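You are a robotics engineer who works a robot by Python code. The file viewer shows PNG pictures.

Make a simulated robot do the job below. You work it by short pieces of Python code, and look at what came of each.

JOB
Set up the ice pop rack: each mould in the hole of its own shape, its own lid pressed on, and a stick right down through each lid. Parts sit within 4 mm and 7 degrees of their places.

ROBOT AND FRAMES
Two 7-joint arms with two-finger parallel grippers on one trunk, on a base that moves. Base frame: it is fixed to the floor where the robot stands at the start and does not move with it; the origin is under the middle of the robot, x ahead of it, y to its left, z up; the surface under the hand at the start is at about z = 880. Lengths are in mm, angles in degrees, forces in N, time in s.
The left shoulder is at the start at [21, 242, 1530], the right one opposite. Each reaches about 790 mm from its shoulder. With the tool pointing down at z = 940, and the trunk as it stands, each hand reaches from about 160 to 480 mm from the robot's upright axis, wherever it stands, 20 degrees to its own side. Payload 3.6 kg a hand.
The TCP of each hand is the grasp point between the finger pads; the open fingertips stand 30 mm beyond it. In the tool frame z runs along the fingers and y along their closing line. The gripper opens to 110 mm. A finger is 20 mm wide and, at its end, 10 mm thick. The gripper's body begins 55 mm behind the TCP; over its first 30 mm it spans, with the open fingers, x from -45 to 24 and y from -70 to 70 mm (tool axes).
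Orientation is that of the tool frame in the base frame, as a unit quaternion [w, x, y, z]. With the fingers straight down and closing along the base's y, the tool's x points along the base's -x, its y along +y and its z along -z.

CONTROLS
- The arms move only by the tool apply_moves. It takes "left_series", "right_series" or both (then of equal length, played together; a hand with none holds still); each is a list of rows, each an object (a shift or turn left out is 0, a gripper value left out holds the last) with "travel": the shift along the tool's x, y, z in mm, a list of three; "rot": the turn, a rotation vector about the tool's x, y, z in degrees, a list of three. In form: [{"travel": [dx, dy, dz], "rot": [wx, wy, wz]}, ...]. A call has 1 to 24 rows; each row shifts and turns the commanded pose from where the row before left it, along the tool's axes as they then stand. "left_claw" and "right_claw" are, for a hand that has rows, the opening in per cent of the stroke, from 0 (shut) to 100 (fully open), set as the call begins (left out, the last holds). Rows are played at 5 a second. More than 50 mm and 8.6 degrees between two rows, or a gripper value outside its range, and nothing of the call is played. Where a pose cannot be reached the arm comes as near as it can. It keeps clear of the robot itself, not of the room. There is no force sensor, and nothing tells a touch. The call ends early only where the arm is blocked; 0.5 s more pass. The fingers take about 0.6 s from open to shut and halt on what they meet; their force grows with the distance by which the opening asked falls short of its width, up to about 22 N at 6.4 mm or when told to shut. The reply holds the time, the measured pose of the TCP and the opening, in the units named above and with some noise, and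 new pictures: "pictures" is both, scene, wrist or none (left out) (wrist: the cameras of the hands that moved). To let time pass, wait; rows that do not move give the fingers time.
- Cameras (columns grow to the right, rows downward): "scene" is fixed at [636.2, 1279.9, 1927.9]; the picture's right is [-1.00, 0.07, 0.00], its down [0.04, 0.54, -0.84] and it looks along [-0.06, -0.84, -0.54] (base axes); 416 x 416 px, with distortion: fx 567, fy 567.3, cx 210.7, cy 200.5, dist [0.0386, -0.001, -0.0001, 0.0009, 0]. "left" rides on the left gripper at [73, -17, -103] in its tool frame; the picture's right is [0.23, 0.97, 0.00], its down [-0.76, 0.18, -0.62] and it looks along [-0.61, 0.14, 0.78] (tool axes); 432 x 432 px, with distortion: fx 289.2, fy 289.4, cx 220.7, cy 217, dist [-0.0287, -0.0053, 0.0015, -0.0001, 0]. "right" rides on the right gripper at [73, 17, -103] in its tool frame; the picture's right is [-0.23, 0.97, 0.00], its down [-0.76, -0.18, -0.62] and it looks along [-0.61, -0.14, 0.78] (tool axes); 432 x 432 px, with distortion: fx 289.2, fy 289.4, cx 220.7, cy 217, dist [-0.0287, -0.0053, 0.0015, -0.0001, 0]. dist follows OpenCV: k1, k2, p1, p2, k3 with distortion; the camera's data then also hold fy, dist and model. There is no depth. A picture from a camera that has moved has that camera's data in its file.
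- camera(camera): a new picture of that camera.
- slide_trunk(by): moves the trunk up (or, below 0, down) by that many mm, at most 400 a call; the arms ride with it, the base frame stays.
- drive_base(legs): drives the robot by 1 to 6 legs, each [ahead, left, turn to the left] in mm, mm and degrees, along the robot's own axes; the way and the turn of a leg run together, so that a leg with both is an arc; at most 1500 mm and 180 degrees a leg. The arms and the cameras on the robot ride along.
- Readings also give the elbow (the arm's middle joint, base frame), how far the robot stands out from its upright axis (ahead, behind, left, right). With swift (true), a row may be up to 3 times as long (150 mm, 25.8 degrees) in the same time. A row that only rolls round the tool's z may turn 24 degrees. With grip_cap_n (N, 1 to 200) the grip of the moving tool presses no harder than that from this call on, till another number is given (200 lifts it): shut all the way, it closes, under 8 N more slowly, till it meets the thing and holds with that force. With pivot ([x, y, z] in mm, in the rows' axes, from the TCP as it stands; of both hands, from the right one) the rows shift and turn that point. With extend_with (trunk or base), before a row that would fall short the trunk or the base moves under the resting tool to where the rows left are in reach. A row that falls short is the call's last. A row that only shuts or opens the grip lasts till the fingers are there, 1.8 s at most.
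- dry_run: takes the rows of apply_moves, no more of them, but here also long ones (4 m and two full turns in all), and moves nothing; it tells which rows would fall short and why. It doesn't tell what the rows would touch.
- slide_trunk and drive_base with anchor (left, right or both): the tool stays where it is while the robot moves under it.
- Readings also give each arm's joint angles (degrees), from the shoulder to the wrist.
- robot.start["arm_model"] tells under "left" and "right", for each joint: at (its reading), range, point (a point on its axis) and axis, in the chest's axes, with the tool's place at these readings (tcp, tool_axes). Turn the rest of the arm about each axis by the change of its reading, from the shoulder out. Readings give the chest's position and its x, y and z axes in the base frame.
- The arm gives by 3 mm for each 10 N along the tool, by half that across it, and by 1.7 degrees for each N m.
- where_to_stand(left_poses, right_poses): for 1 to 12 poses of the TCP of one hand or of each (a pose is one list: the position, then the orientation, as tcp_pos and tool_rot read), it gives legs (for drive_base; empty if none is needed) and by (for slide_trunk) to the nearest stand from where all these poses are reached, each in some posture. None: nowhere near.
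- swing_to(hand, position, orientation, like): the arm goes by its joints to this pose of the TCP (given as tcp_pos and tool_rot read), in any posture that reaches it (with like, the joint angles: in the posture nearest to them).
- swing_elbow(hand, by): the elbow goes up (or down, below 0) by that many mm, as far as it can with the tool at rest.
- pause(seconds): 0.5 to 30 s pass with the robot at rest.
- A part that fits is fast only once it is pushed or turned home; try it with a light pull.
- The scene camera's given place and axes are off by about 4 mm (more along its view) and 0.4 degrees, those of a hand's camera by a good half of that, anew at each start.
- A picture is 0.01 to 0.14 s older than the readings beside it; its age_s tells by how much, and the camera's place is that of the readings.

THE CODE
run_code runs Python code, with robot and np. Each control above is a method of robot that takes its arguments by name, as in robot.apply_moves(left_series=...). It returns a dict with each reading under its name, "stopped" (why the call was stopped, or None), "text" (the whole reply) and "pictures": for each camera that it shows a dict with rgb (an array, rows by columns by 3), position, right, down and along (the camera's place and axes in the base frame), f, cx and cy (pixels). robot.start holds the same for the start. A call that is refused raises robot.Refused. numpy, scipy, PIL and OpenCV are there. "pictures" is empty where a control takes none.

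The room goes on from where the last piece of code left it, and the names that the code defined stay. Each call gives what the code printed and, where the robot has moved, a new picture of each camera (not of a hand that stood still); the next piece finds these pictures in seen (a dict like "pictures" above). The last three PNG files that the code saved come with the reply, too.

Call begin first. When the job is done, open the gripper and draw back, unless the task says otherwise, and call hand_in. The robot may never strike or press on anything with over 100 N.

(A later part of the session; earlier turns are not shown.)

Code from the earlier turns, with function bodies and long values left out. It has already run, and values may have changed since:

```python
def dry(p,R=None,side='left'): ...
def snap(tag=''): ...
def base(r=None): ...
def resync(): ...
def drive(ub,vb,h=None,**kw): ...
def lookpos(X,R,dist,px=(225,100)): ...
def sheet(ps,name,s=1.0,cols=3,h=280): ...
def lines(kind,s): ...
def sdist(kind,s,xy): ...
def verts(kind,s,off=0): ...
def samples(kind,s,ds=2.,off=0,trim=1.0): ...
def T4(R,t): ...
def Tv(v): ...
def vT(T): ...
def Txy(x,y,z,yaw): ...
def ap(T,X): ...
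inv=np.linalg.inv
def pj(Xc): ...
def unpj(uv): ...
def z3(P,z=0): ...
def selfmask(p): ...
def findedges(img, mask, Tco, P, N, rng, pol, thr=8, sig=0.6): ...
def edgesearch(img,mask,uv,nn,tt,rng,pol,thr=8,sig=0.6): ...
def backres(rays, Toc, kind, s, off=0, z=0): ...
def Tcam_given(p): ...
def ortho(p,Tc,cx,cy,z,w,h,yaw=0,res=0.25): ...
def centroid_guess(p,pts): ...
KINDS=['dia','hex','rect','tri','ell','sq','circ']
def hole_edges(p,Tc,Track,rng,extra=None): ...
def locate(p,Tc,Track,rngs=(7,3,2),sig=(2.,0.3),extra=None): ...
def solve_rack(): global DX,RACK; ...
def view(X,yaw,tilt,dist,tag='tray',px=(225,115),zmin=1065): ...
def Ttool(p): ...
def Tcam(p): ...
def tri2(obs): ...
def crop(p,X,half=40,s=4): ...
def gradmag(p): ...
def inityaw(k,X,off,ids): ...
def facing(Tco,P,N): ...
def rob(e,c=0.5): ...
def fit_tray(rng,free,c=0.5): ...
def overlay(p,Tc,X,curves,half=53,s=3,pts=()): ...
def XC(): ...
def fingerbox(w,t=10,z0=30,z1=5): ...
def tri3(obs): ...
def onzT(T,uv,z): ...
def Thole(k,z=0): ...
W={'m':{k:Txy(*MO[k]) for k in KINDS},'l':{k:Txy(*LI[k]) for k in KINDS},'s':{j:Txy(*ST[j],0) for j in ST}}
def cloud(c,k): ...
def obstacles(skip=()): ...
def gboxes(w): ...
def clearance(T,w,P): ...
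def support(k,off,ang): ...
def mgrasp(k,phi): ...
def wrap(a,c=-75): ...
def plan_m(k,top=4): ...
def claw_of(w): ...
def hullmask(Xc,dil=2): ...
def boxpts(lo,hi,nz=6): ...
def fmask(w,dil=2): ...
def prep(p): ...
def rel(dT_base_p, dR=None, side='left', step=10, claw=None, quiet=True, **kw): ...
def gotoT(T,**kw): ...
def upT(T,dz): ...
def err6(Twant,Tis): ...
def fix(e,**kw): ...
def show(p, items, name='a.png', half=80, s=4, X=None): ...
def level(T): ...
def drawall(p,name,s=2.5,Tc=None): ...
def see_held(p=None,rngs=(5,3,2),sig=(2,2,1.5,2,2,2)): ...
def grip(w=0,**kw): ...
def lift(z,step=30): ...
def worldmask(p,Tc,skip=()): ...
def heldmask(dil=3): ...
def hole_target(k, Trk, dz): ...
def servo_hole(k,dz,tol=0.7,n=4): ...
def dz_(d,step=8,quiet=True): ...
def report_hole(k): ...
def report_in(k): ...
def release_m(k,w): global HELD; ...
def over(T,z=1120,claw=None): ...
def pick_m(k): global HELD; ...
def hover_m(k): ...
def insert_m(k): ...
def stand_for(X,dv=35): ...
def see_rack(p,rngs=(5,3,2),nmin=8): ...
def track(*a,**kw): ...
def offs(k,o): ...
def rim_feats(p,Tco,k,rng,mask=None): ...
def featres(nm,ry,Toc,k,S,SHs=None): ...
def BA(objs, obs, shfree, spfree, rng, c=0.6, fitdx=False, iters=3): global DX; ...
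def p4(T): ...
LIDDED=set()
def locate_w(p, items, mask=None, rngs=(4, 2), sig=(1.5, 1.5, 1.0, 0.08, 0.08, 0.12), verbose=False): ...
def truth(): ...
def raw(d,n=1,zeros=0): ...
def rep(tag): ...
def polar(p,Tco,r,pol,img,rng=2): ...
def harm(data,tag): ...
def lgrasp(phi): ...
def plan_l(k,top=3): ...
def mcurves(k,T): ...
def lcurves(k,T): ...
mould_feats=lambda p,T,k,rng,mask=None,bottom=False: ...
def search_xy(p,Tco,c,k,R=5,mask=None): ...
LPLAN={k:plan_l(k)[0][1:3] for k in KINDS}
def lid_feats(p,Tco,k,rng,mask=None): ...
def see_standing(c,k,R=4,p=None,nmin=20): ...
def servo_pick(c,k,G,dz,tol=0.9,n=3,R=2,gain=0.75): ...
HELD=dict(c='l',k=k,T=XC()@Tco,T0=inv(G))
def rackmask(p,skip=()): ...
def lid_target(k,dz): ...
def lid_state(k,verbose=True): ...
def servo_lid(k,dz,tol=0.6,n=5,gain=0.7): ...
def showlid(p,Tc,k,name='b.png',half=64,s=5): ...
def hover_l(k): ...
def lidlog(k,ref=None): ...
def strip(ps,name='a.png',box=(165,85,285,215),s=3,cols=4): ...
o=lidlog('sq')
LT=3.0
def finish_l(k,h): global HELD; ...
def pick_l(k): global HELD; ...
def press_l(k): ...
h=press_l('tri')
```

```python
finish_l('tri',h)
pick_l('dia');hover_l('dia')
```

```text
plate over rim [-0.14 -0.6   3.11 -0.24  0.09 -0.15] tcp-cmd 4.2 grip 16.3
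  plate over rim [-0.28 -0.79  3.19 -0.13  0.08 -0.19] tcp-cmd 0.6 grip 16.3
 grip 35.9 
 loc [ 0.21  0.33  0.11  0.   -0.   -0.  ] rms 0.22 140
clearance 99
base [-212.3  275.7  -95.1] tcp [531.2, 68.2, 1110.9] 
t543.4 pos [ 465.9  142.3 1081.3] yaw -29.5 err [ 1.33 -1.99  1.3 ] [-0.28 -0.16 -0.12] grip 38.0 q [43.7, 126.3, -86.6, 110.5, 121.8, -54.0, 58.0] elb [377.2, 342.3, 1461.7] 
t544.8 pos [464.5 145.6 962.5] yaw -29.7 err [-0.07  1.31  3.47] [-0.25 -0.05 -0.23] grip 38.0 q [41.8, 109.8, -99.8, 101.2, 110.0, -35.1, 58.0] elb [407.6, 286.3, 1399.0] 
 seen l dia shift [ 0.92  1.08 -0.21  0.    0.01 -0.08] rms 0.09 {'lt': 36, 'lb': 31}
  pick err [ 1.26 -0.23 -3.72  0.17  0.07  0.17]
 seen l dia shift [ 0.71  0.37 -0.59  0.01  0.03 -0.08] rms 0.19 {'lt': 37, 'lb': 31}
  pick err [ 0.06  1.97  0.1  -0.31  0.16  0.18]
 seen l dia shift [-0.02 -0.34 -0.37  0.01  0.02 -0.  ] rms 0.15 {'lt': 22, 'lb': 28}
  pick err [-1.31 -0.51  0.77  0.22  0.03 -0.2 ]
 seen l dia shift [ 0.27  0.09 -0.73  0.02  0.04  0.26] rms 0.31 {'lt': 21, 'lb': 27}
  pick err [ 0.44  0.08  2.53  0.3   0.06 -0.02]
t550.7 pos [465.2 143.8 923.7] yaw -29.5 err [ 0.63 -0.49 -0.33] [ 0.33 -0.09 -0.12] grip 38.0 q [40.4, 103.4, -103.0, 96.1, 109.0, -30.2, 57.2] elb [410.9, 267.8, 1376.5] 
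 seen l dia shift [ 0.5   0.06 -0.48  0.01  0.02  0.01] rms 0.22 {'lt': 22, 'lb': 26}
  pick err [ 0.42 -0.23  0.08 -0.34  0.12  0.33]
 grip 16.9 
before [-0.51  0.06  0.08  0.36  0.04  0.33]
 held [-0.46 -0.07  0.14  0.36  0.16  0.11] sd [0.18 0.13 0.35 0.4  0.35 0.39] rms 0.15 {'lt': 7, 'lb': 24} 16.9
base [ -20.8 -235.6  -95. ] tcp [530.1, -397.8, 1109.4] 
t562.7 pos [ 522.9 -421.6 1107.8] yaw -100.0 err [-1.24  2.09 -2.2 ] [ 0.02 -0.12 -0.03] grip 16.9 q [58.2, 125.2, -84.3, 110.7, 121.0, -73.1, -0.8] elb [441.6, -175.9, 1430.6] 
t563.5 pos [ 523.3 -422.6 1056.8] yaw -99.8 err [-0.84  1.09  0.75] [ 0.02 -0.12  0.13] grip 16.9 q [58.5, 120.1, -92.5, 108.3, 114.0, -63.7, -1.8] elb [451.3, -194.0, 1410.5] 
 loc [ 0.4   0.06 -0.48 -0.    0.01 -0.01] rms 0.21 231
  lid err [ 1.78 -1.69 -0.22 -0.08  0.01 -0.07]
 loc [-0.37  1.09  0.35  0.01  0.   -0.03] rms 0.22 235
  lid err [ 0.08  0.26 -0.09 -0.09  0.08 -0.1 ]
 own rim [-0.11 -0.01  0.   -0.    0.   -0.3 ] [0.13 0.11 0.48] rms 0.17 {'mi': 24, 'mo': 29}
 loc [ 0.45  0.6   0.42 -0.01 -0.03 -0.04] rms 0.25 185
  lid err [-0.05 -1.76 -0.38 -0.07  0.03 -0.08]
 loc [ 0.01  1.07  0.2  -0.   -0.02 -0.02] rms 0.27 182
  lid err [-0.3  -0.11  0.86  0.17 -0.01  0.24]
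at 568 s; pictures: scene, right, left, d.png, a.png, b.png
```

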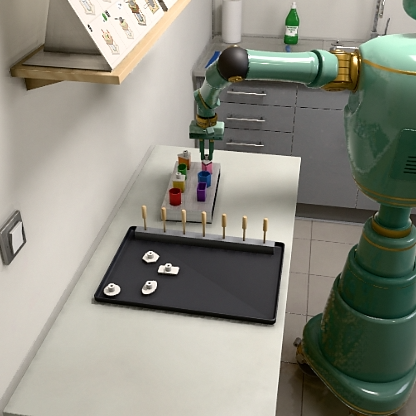

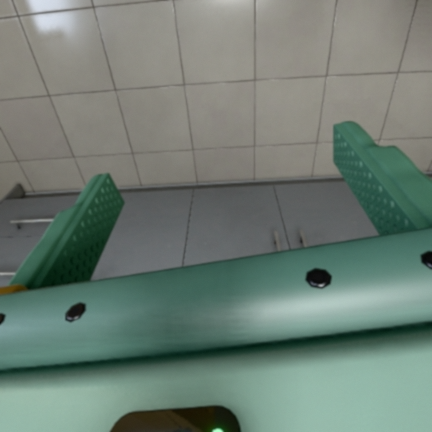

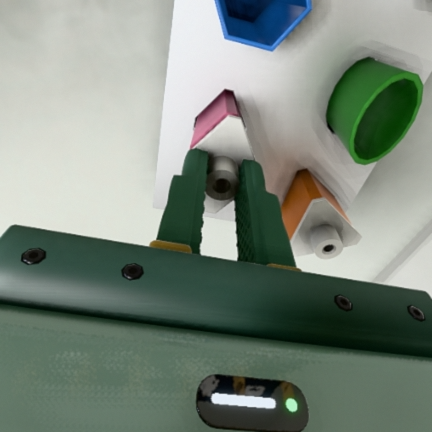

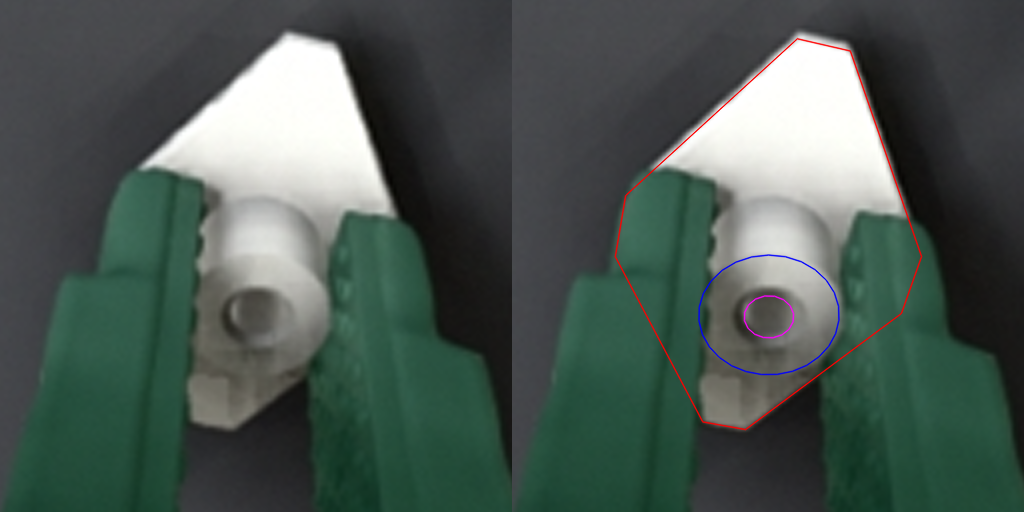

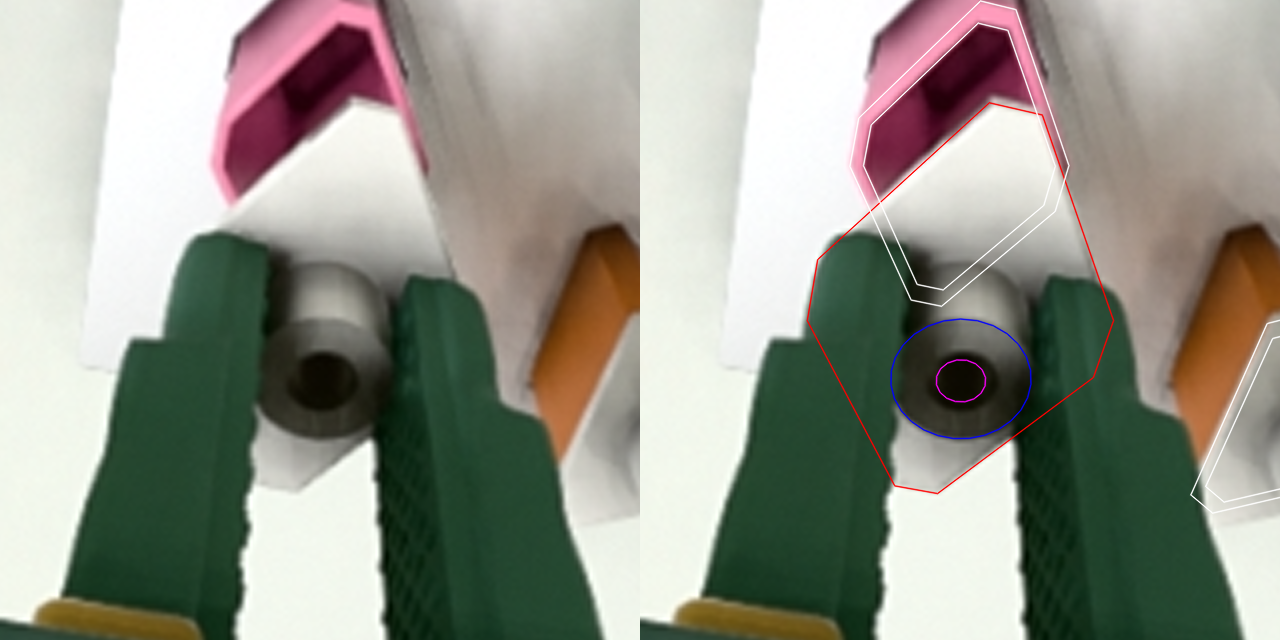

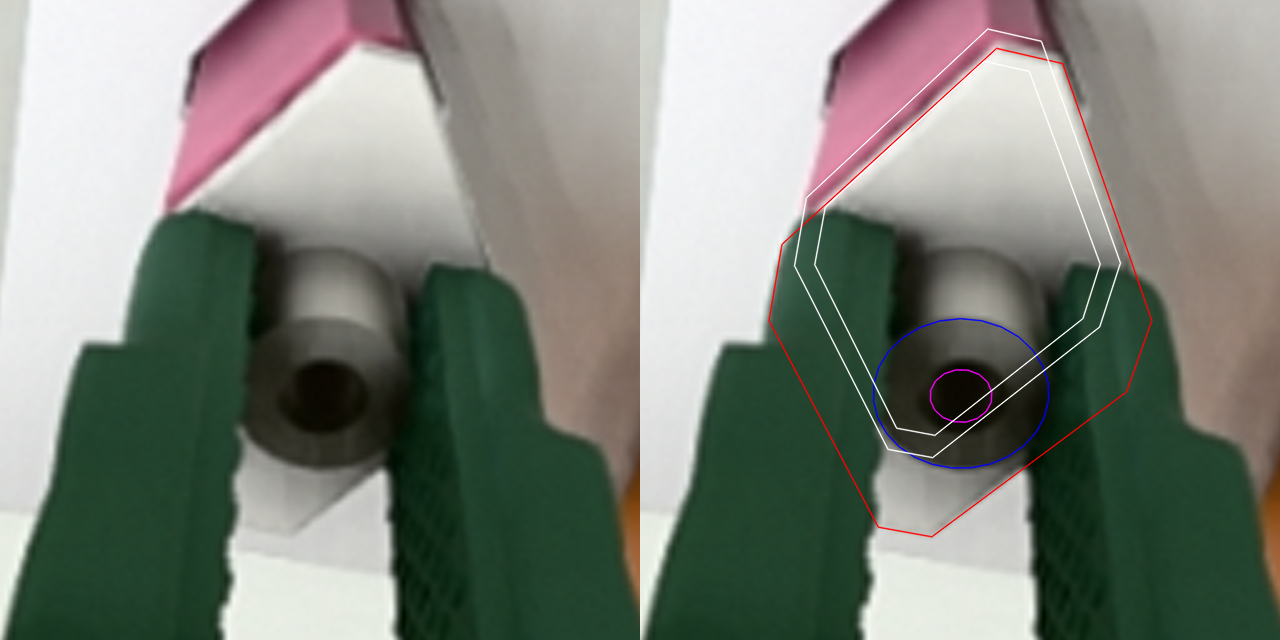

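```python
h=press_l('dia')
```

```text
plate over rim [-0.04 -0.49 13.66 -0.02  0.18 -0.24] tcp-cmd -0.3 grip 16.9
  plate over rim [-0.71  0.53  8.44 -0.08  0.21 -0.23] tcp-cmd 0.4 grip 16.9
  plate over rim [-0.88  0.53  3.4  -0.    0.07 -0.21] tcp-cmd 2.8 grip 16.9
  plate over rim [-0.83  0.79  2.96 -0.24  0.26 -0.16] tcp-cmd 9.9 grip 16.9
  plate over rim [-0.89  0.5  14.08 -0.05  0.03 -0.25] tcp-cmd -0.7 grip 16.9
at 575 s; pictures: scene, a.png
```

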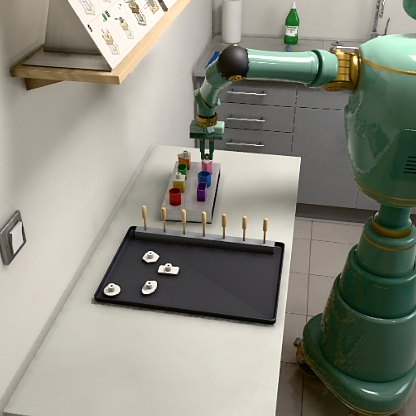

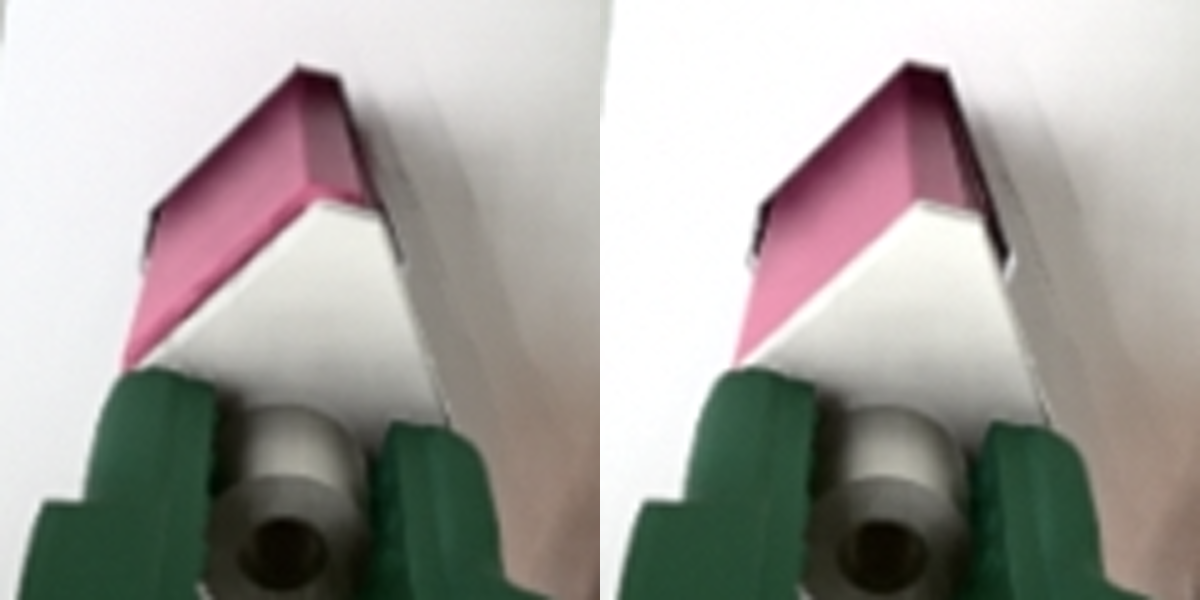

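```python
finish_l('dia',h)
pick_l('ell');hover_l('ell')
```

```text
plate over rim [-0.11  0.6   3.19  0.04  0.16 -0.26] tcp-cmd 4.5 grip 16.9
  plate over rim [-0.28  0.59  3.28  0.01  0.09 -0.27] tcp-cmd 0.6 grip 16.9
 grip 36.0 
 loc [ 0.63 -0.16  0.34 -0.01 -0.02  0.  ] rms 0.23 180
clearance 36.09929945486232
base [-24.4 311.3 -94.7] tcp [656.5, 104.3, 1110.4] 
t586.7 pos [ 714.2  113.  1078.1] yaw -28.1 err [ 0.84  1.5  -1.9 ] [-0.06  0.25 -0.03] grip 37.9 q [46.3, 119.4, -85.8, 94.7, 129.5, -61.9, 51.8] elb [583.5, 310.9, 1432.8] 
t588.1 pos [713.9 110.9 959.2] yaw -28.4 err [ 0.54 -0.6   0.07] [ 0.11 -0.03 -0.26] grip 37.9 q [46.0, 104.2, -100.4, 84.7, 125.8, -43.2, 44.9] elb [603.1, 261.4, 1374.6] 
 seen l ell shift [ 0.03 -0.22 -0.18 -0.    0.   -0.06] rms 0.19 {'lt': 25, 'lb': 30}
  pick err [ 0.07 -0.26 -1.22 -0.08  0.13  0.16]
 seen l ell shift [ 0.11 -1.01 -0.02 -0.   -0.   -0.09] rms 0.21 {'lt': 6, 'lb': 22}
  pick err [-0.04 -0.64  0.75 -0.03  0.14  0.08]
t590.6 pos [714.  111.7 923.8] yaw -28.1 err [ 0.64  0.2  -0.33] [ 0.08 -0.14 -0.03] grip 37.9 q [45.3, 98.6, -104.7, 79.9, 128.4, -37.8, 40.8] elb [605.3, 239.9, 1350.0] 
 seen l ell shift [ 0.59 -0.56  0.18 -0.01 -0.01 -0.3 ] rms 0.29 {'lt': 7, 'lb': 18}
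  pick err [ 0.67 -0.57 -0.72  0.04  0.02 -0.07]
 grip 17.2 
before [-0.05 -0.84 -0.72  0.02 -0.02 -0.07]
 held [ 0.31 -0.46 -0.8  -0.01  0.01  0.04] sd [0.14 0.16 0.34 0.4  0.39 0.69] rms 0.20 {'lt': 9, 'lb': 30} 17.2
base [ -23.4 -201.1  -95.1] tcp [589.3, -384.6, 1111.6] 
t601.2 pos [ 610.2 -398.3 1105.9] yaw -10.2 err [ 0.2 -0.4 -4.1] [ 0.31 -0.27 -0.07] grip 17.2 q [39.2, 119.3, -77.9, 89.3, 136.2, -66.1, 66.9] elb [459.8, -201.6, 1444.5] 
t602.1 pos [ 610.4 -399.3 1052.7] yaw -10.3 err [ 0.4  -1.4  -4.26] [ 0.3  -0.38 -0.18] grip 17.2 q [39.3, 113.6, -83.7, 87.0, 132.7, -58.2, 64.7] elb [469.4, -216.3, 1419.5] 
 loc [-0.24  0.46 -0.05  0.02 -0.02  0.02] rms 0.27 256
  lid err [ 0.4   0.33  2.73 -0.23  0.28  0.26]
 loc [ 0.26  0.32 -0.17  0.01 -0.   -0.03] rms 0.28 266
  lid err [-0.67 -0.44  0.03  0.23 -0.16 -0.25]
 own rim [-0.08  0.01  0.01  0.    0.    0.22] [0.09 0.1  0.5 ] rms 0.20 {'mi': 35, 'mo': 40}
 loc [ 0.12 -1.1   0.51  0.   -0.01 -0.02] rms 0.27 108
  lid err [-0.74 -0.98  0.12  0.22 -0.28 -0.2 ]
 loc [ 0.12 -1.11  0.52  0.   -0.01 -0.03] rms 0.27 108
  lid err [-0.85 -0.97  0.1   0.23 -0.27 -0.2 ]
 loc [-0.18  0.76  0.15  0.    0.01 -0.07] rms 0.26 113
  lid err [ 0.84 -0.21 -1.29 -0.01  0.05  0.08]
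 loc [-1.19  0.6  -0.08 -0.    0.03  0.01] rms 0.27 105
  lid err [-0.22  0.16  0.38 -0.12  0.07  0.09]
at 608 s; pictures: scene, right, left, d.png, a.png, b.png
```

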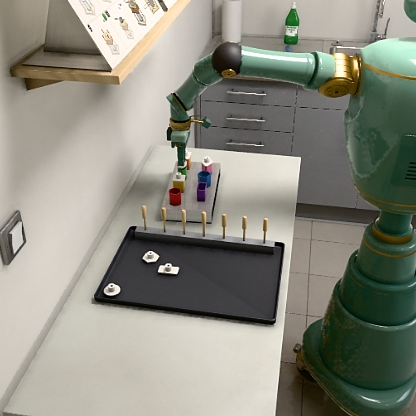

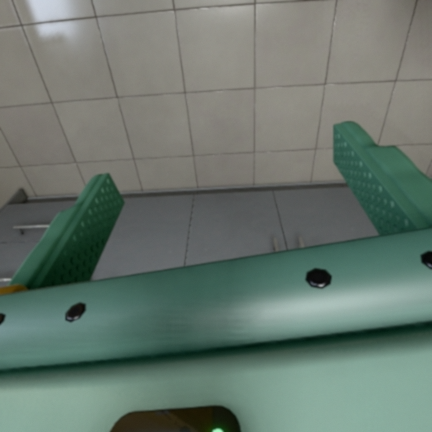

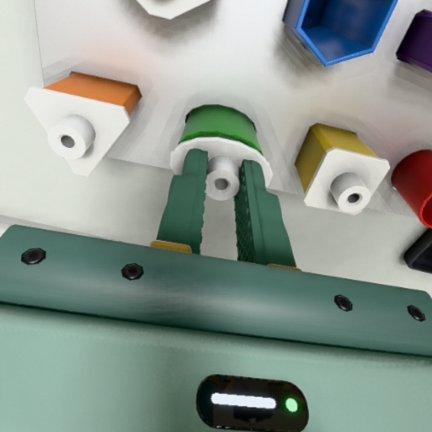

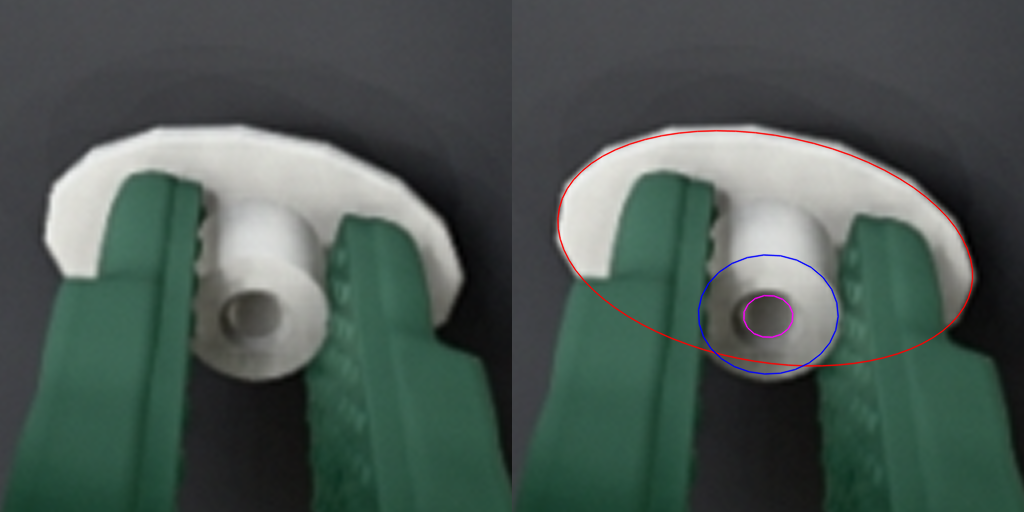

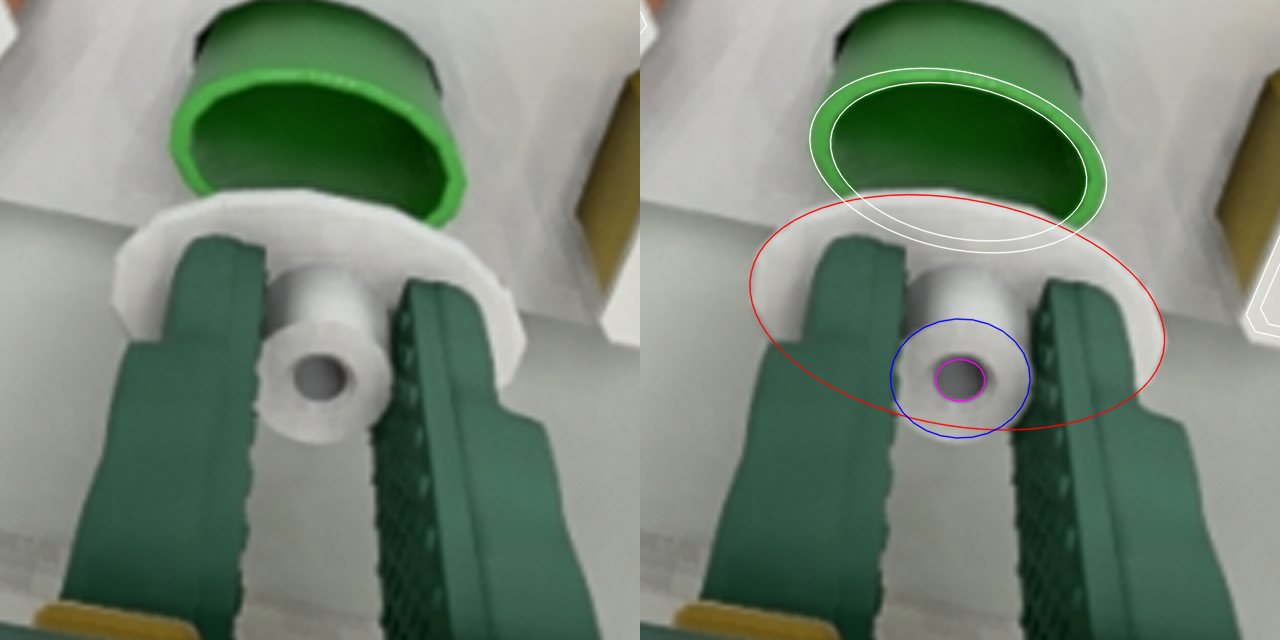

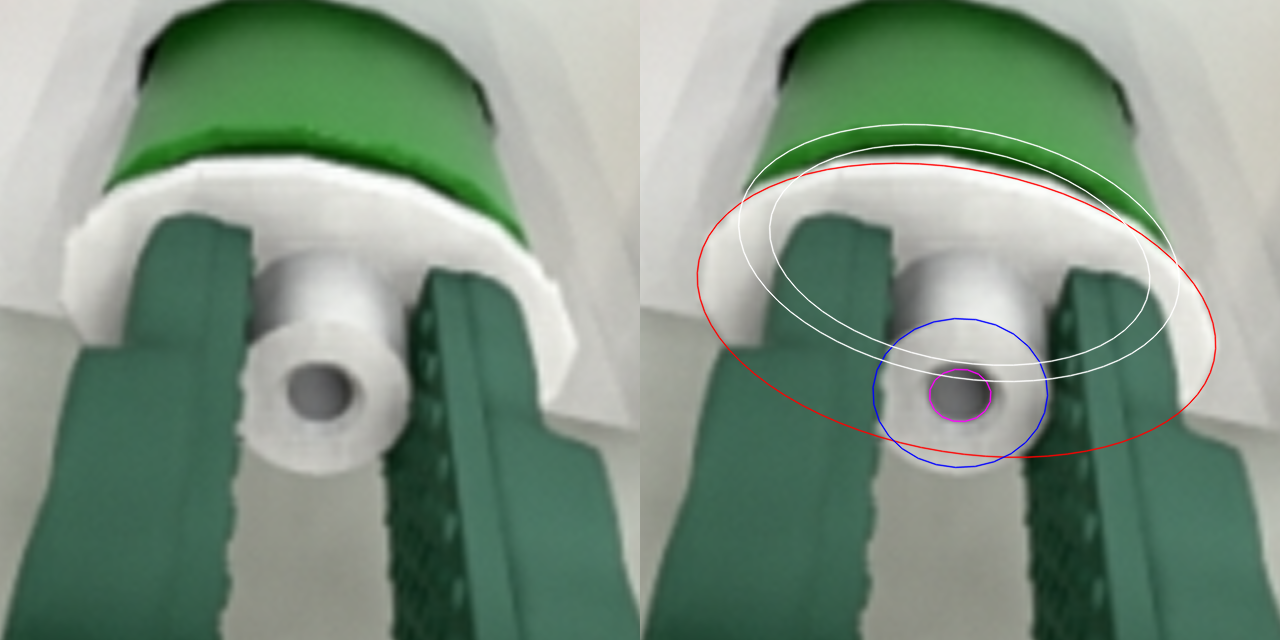

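```python
h=press_l('ell')
```

```text
plate over rim [-0.01 -0.29 13.67 -0.06 -0.14 -0.09] tcp-cmd -0.3 grip 17.2
  plate over rim [ 0.28 -0.51  7.88 -0.07 -0.01 -0.11] tcp-cmd -0.1 grip 17.2
  plate over rim [ 0.31 -0.39  2.92 -0.13  0.07  0.03] tcp-cmd 1.8 grip 17.2
  plate over rim [ 0.21 -0.27  2.23 -0.38  0.07  0.17] tcp-cmd 8.6 grip 16.9
  plate over rim [ 0.87  0.8  14.94 -0.18  0.14 -0.12] tcp-cmd 0.9 grip 16.9
at 615 s; pictures: scene, a.png
```

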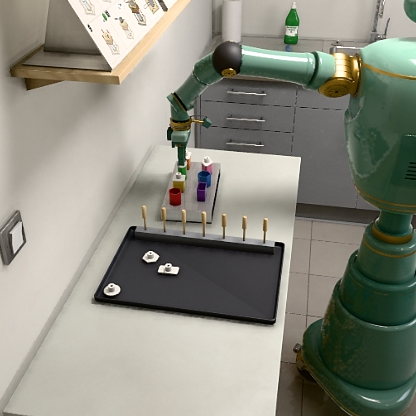

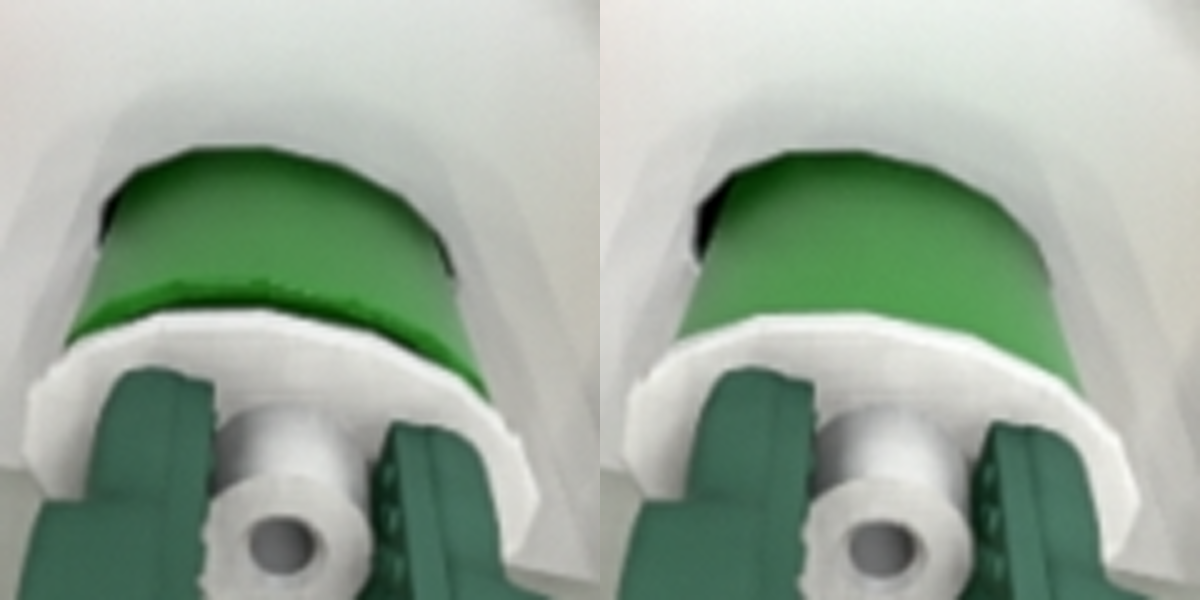

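```python
finish_l('ell',h)
pick_l('hex');hover_l('hex')
```

```text
plate over rim [-0.4   1.17  2.86 -0.27 -0.06 -0.  ] tcp-cmd 5.7 grip 16.9
  plate over rim [-0.6  -0.22  3.32 -0.09 -0.01 -0.05] tcp-cmd 1.0 grip 16.9
 grip 36.1 
 loc [-0.81 -0.03 -0.12 -0.01  0.01 -0.08] rms 0.27 183
clearance 24.302893493780218
base [-25.1 197.2 -95. ] tcp [702.7, -12.0, 1111.7] 
t626.1 pos [ 712.9  -18.8 1081.7] yaw -81.7 err [-0.13 -0.73  1.7 ] [ 0.01 -0.16 -0.07] grip 37.9 q [54.4, 113.8, -86.1, 84.8, 129.3, -71.6, -0.6] elb [561.1, 196.0, 1400.7] 
t627.6 pos [711.9 -17.2 961.6] yaw -81.6 err [-1.13  0.87  2.57] [ 0.09 -0.07  0.01] grip 37.9 q [57.1, 100.1, -106.4, 74.6, 129.2, -50.9, -11.0] elb [572.5, 140.0, 1351.7] 
 seen l hex shift [-0.09 -0.14 -0.48  0.03  0.01  0.01] rms 0.20 {'lt': 30, 'lb': 36}
  pick err [ 1.   -1.34 -2.69 -0.13  0.28 -0.06]
 seen l hex shift [-1.25 -0.24 -0.59  0.03  0.01 -0.15] rms 0.23 {'lt': 32, 'lb': 36}
  pick err [ 0.8  -0.38 -0.46  0.33 -0.27 -0.19]
 seen l hex shift [ 0.58 -1.18 -0.27  0.03  0.01 -0.2 ] rms 0.26 {'lt': 17, 'lb': 27}
  pick err [-1.86 -0.24 -0.32  0.49 -0.2  -0.33]
 seen l hex shift [-1.19 -1.82 -0.45  0.04  0.01 -0.26] rms 0.28 {'lt': 18, 'lb': 26}
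  pick err [-0.16 -0.39  0.57 -0.11 -0.3   0.2 ]
t632.0 pos [712.6 -19.9 921.9] yaw -82.0 err [-0.43 -1.83 -2.13] [ 0.15  0.17 -0.31] grip 38.1 q [55.5, 93.2, -112.5, 67.3, 137.5, -45.2, -19.5] elb [573.5, 117.2, 1326.9] 
 seen l hex shift [-1.03 -1.57 -0.29  0.04  0.   -0.3 ] rms 0.27 {'lt': 16, 'lb': 24}
  pick err [-0.21 -0.79 -0.08 -0.18 -0.22  0.11]
 grip 15.9 
before [-0.49 -0.72 -0.08 -0.25 -0.09  0.11]
 held [ 0.56  0.6  -0.22 -0.35  0.05  1.85] sd [0.12 0.16 0.36 0.39 0.39 0.58] rms 0.24 {'lt': 3, 'lb': 30} 15.9
base [ -18.7 -156.2  -95. ] tcp [627.9, -361.8, 1108.9] 
t641.8 pos [ 536.2 -348.5 1109.5] yaw -101.8 err [-1.14 -0.58 -0.5 ] [-0.35 -0.07 -0.25] grip 16.3 q [58.4, 124.7, -84.3, 110.8, 121.3, -73.3, -2.1] elb [458.8, -103.0, 1430.3] 
t642.7 pos [ 537.7 -346.4 1055. ] yaw -101.6 err [ 0.36  1.52 -1.66] [-0.19 -0.08 -0.09] grip 16.3 q [58.8, 119.5, -92.9, 108.2, 114.2, -63.6, -3.6] elb [472.1, -119.8, 1411.5] 
 loc [-0.38  0.19 -0.08  0.    0.01 -0.05] rms 0.27 114
  lid err [ 0.14 -0.78  1.16  0.26 -0.06  0.05]
 own rim [ 0.05 -0.03  0.02  0.   -0.   -0.36] [0.11 0.11 0.57] rms 0.22 {'mi': 27, 'mo': 27}
 loc [-0.45  0.18 -0.23  0.    0.01  0.  ] rms 0.32 58
  lid err [ 2.09  0.97  1.35  0.21 -0.01  0.05]
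 loc [ 0.09  1.02 -0.09  0.01 -0.    0.  ] rms 0.30 59
  lid err [-0.1   0.33  0.16 -0.22  0.03  0.02]
at 646 s; pictures: scene, right, left, d.png, a.png, b.png
```

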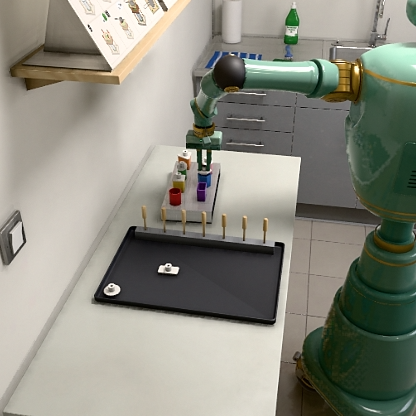

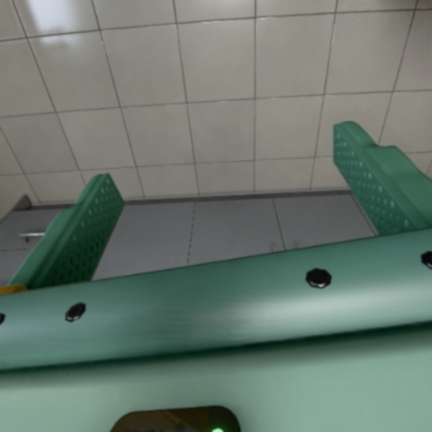

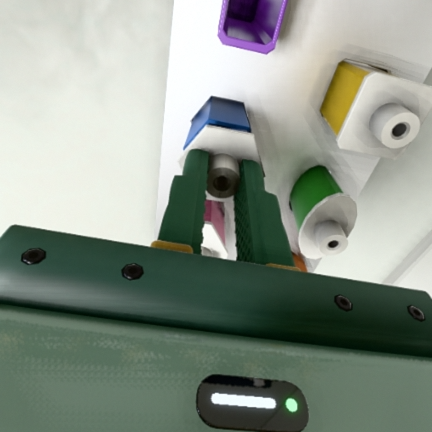

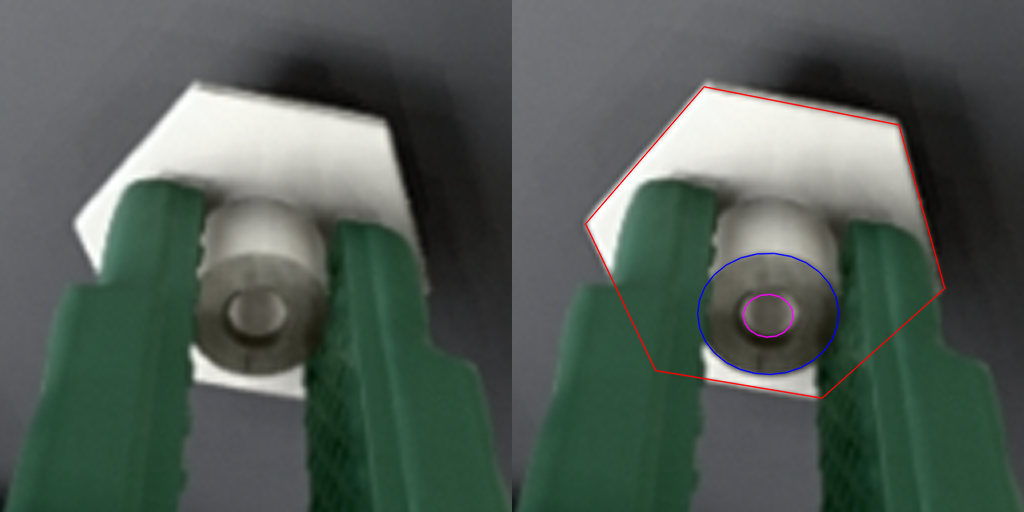

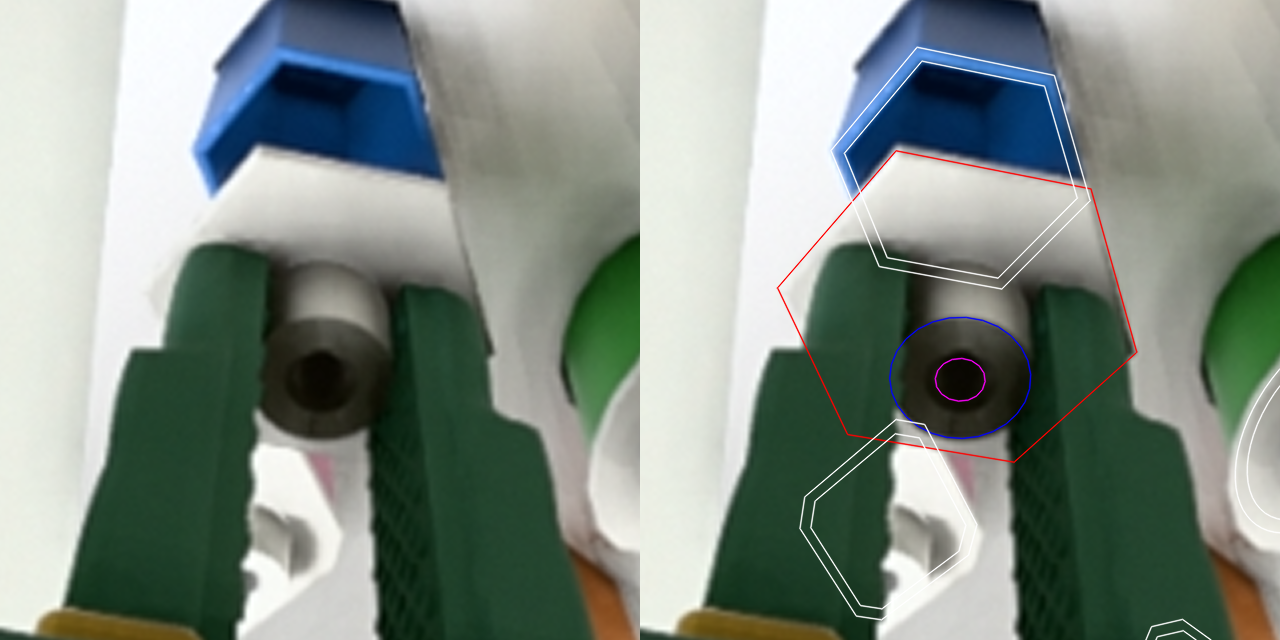

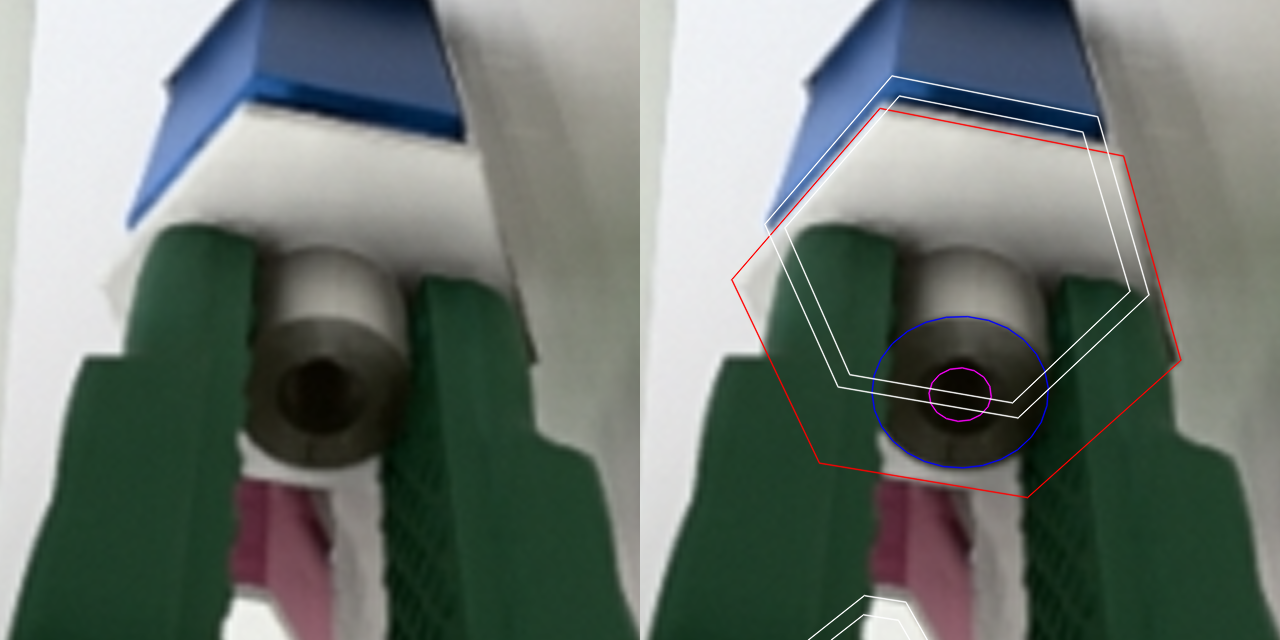

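```python
h=press_l('hex')
```

```text
plate over rim [-0.07 -0.39 13.82  0.19 -0.1  -0.02] tcp-cmd -0.2 grip 16.3
  plate over rim [ 0.16 -0.56  8.07  0.28 -0.01 -0.15] tcp-cmd 0.1 grip 16.3
  plate over rim [ 0.26 -0.5   3.27  0.27 -0.14 -0.03] tcp-cmd 2.3 grip 16.3
  plate over rim [-0.05 -0.29  2.47  0.14 -0.29 -0.15] tcp-cmd 9.0 grip 16.3
  plate over rim [ 1.2   0.24 14.61  0.37 -0.01 -0.02] tcp-cmd 0.5 grip 16.3
at 653 s; pictures: scene, a.png
```

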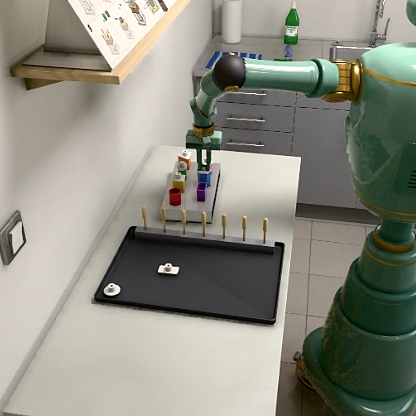

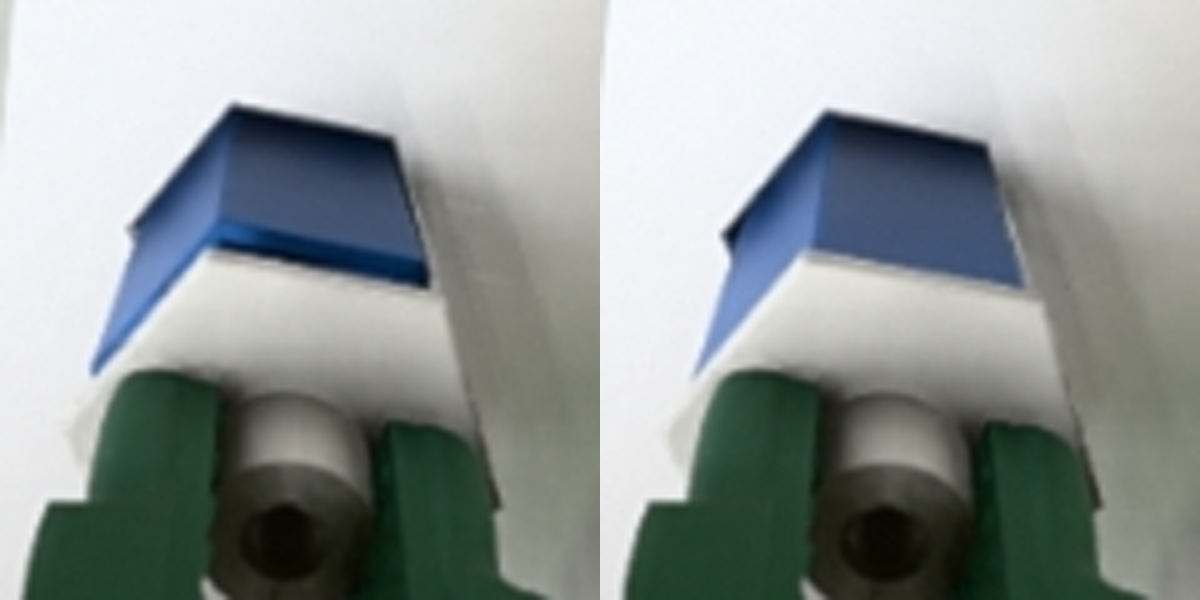

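```python
finish_l('hex',h)
pick_l('rect');hover_l('rect')
```

```text
plate over rim [ 0.13  0.74  2.07  0.13 -0.26 -0.04] tcp-cmd 4.5 grip 16.3
  plate over rim [-0.05 -0.4   2.23  0.36 -0.26 -0.09] tcp-cmd 0.7 grip 16.2
 grip 36.4 
 loc [ 0.1   1.04 -0.06  0.02 -0.    0.01] rms 0.28 59
clearance 86.59802613695712
base [-31.6 239.4 -94.3] tcp [626.3, 39.2, 1109.4] 
t664.9 pos [ 661.4   41.8 1080. ] yaw -12.4 err [-0.83  0.5   0.  ] [-0.08  0.35 -0.1 ] grip 37.5 q [40.1, 121.2, -81.7, 101.4, 128.1, -57.6, 71.1] elb [553.0, 244.4, 1453.0] 
t666.5 pos [660.6  43.3 961.1] yaw -12.6 err [-1.63  2.    1.91] [ 0.04  0.34 -0.32] grip 37.5 q [38.0, 105.5, -93.5, 92.0, 120.4, -39.9, 67.3] elb [578.4, 193.7, 1383.1] 
 seen l rect shift [ 0.11 -0.48 -0.2  -0.    0.01 -0.07] rms 0.08 {'lt': 53, 'lb': 15}
  pick err [ 1.22 -1.76 -1.09  0.07 -0.2   0.29]
 seen l rect shift [-0.11 -0.63 -0.4   0.    0.02 -0.01] rms 0.12 {'lt': 38, 'lb': 30}
  pick err [-0.04 -1.46 -0.49  0.08 -0.33 -0.25]
 seen l rect shift [ 0.79 -0.78 -0.35 -0.    0.01 -0.2 ] rms 0.13 {'lt': 38, 'lb': 24}
  pick err [-1.46 -1.45 -0.16  0.1   0.06 -0.27]
 seen l rect shift [-0.47 -1.64 -0.33 -0.    0.01 -0.15] rms 0.12 {'lt': 39, 'lb': 23}
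  pick err [ 0.38 -1.03  0.54  0.03  0.12 -0.28]
t671.7 pos [663.3  39.3 923.5] yaw -12.5 err [ 1.07 -2.   -0.69] [ 0.02  0.23 -0.21] grip 37.5 q [37.0, 99.6, -96.1, 86.7, 121.0, -35.8, 65.2] elb [580.7, 175.9, 1356.8] 
 seen l rect shift [ 0.72 -0.25 -0.22 -0.01 -0.    0.03] rms 0.12 {'lt': 31, 'lb': 39}
  pick err [-0.5   0.92 -0.57 -0.12 -0.15  0.17]
 seen l rect shift [ 0.47 -0.46 -0.22 -0.01 -0.01 -0.05] rms 0.12 {'lt': 36, 'lb': 39}
  pick err [ 0.18  0.29  0.12 -0.09 -0.14  0.13]
 grip 16.8 
before [-0.2  -0.09  0.12  0.06  0.16  0.13]
 held [-0.23 -0.21  0.22  0.04  0.44 -0.03] sd [0.16 0.21 0.31 0.39 0.31 0.65] rms 0.11 {'lt': 13, 'lb': 22} 16.8
base [-32.7 -77.7 -94.7] tcp [581.0, -270.7, 1109.3] 
t683.3 pos [ 550.3 -268.5 1110.6] yaw -99.7 err [-0.24 -0.5   0.6 ] [ 0.04 -0.09 -0.17] grip 16.8 q [58.1, 124.6, -84.4, 110.6, 121.0, -73.6, 0.0] elb [472.6, -22.3, 1432.4] 
t684.2 pos [ 550.5 -268.  1057.2] yaw -99.4 err [-0.04  0.    0.99] [ 0.13 -0.02  0.08] grip 16.8 q [58.4, 119.6, -92.7, 108.2, 114.1, -64.0, -1.2] elb [482.8, -42.9, 1412.0] 
 loc [ 0.47  0.98  0.3   0.01 -0.03 -0.12] rms 0.27 152
  lid err [ 0.66 -1.05 -1.21 -0.21  0.03  0.14]
 loc [ 0.81  0.48  0.49  0.   -0.04 -0.19] rms 0.31 156
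  lid err [ 0.29 -0.66  0.9  -0.15 -0.02  0.07]
 own rim [-0.21 -0.17  0.02 -0.   -0.   -0.04] [0.12 0.24 0.73] rms 0.33 {'mi': 16, 'mo': 23}
 loc [-0.08  0.71  0.33 -0.   -0.01  0.01] rms 0.24 118
  lid err [-0.58 -0.57 -1.83 -0.16  0.06  0.03]
 loc [ 0.04  0.55 -0.28  0.   -0.    0.01] rms 0.23 116
  lid err [-0.55  0.87 -0.15 -0.19 -0.06 -0.1 ]
 loc [-0.98  0.91 -0.26  0.    0.01  0.01] rms 0.25 117
  lid err [-0.77 -0.05  0.37  0.3  -0.02 -0.03]
 loc [ 0.59  0.38 -0.04 -0.   -0.01  0.01] rms 0.23 113
  lid err [ 0.55 -0.14  1.03 -0.19 -0.04 -0.04]
at 691 s; pictures: scene, right, left, d.png, a.png, b.png
```

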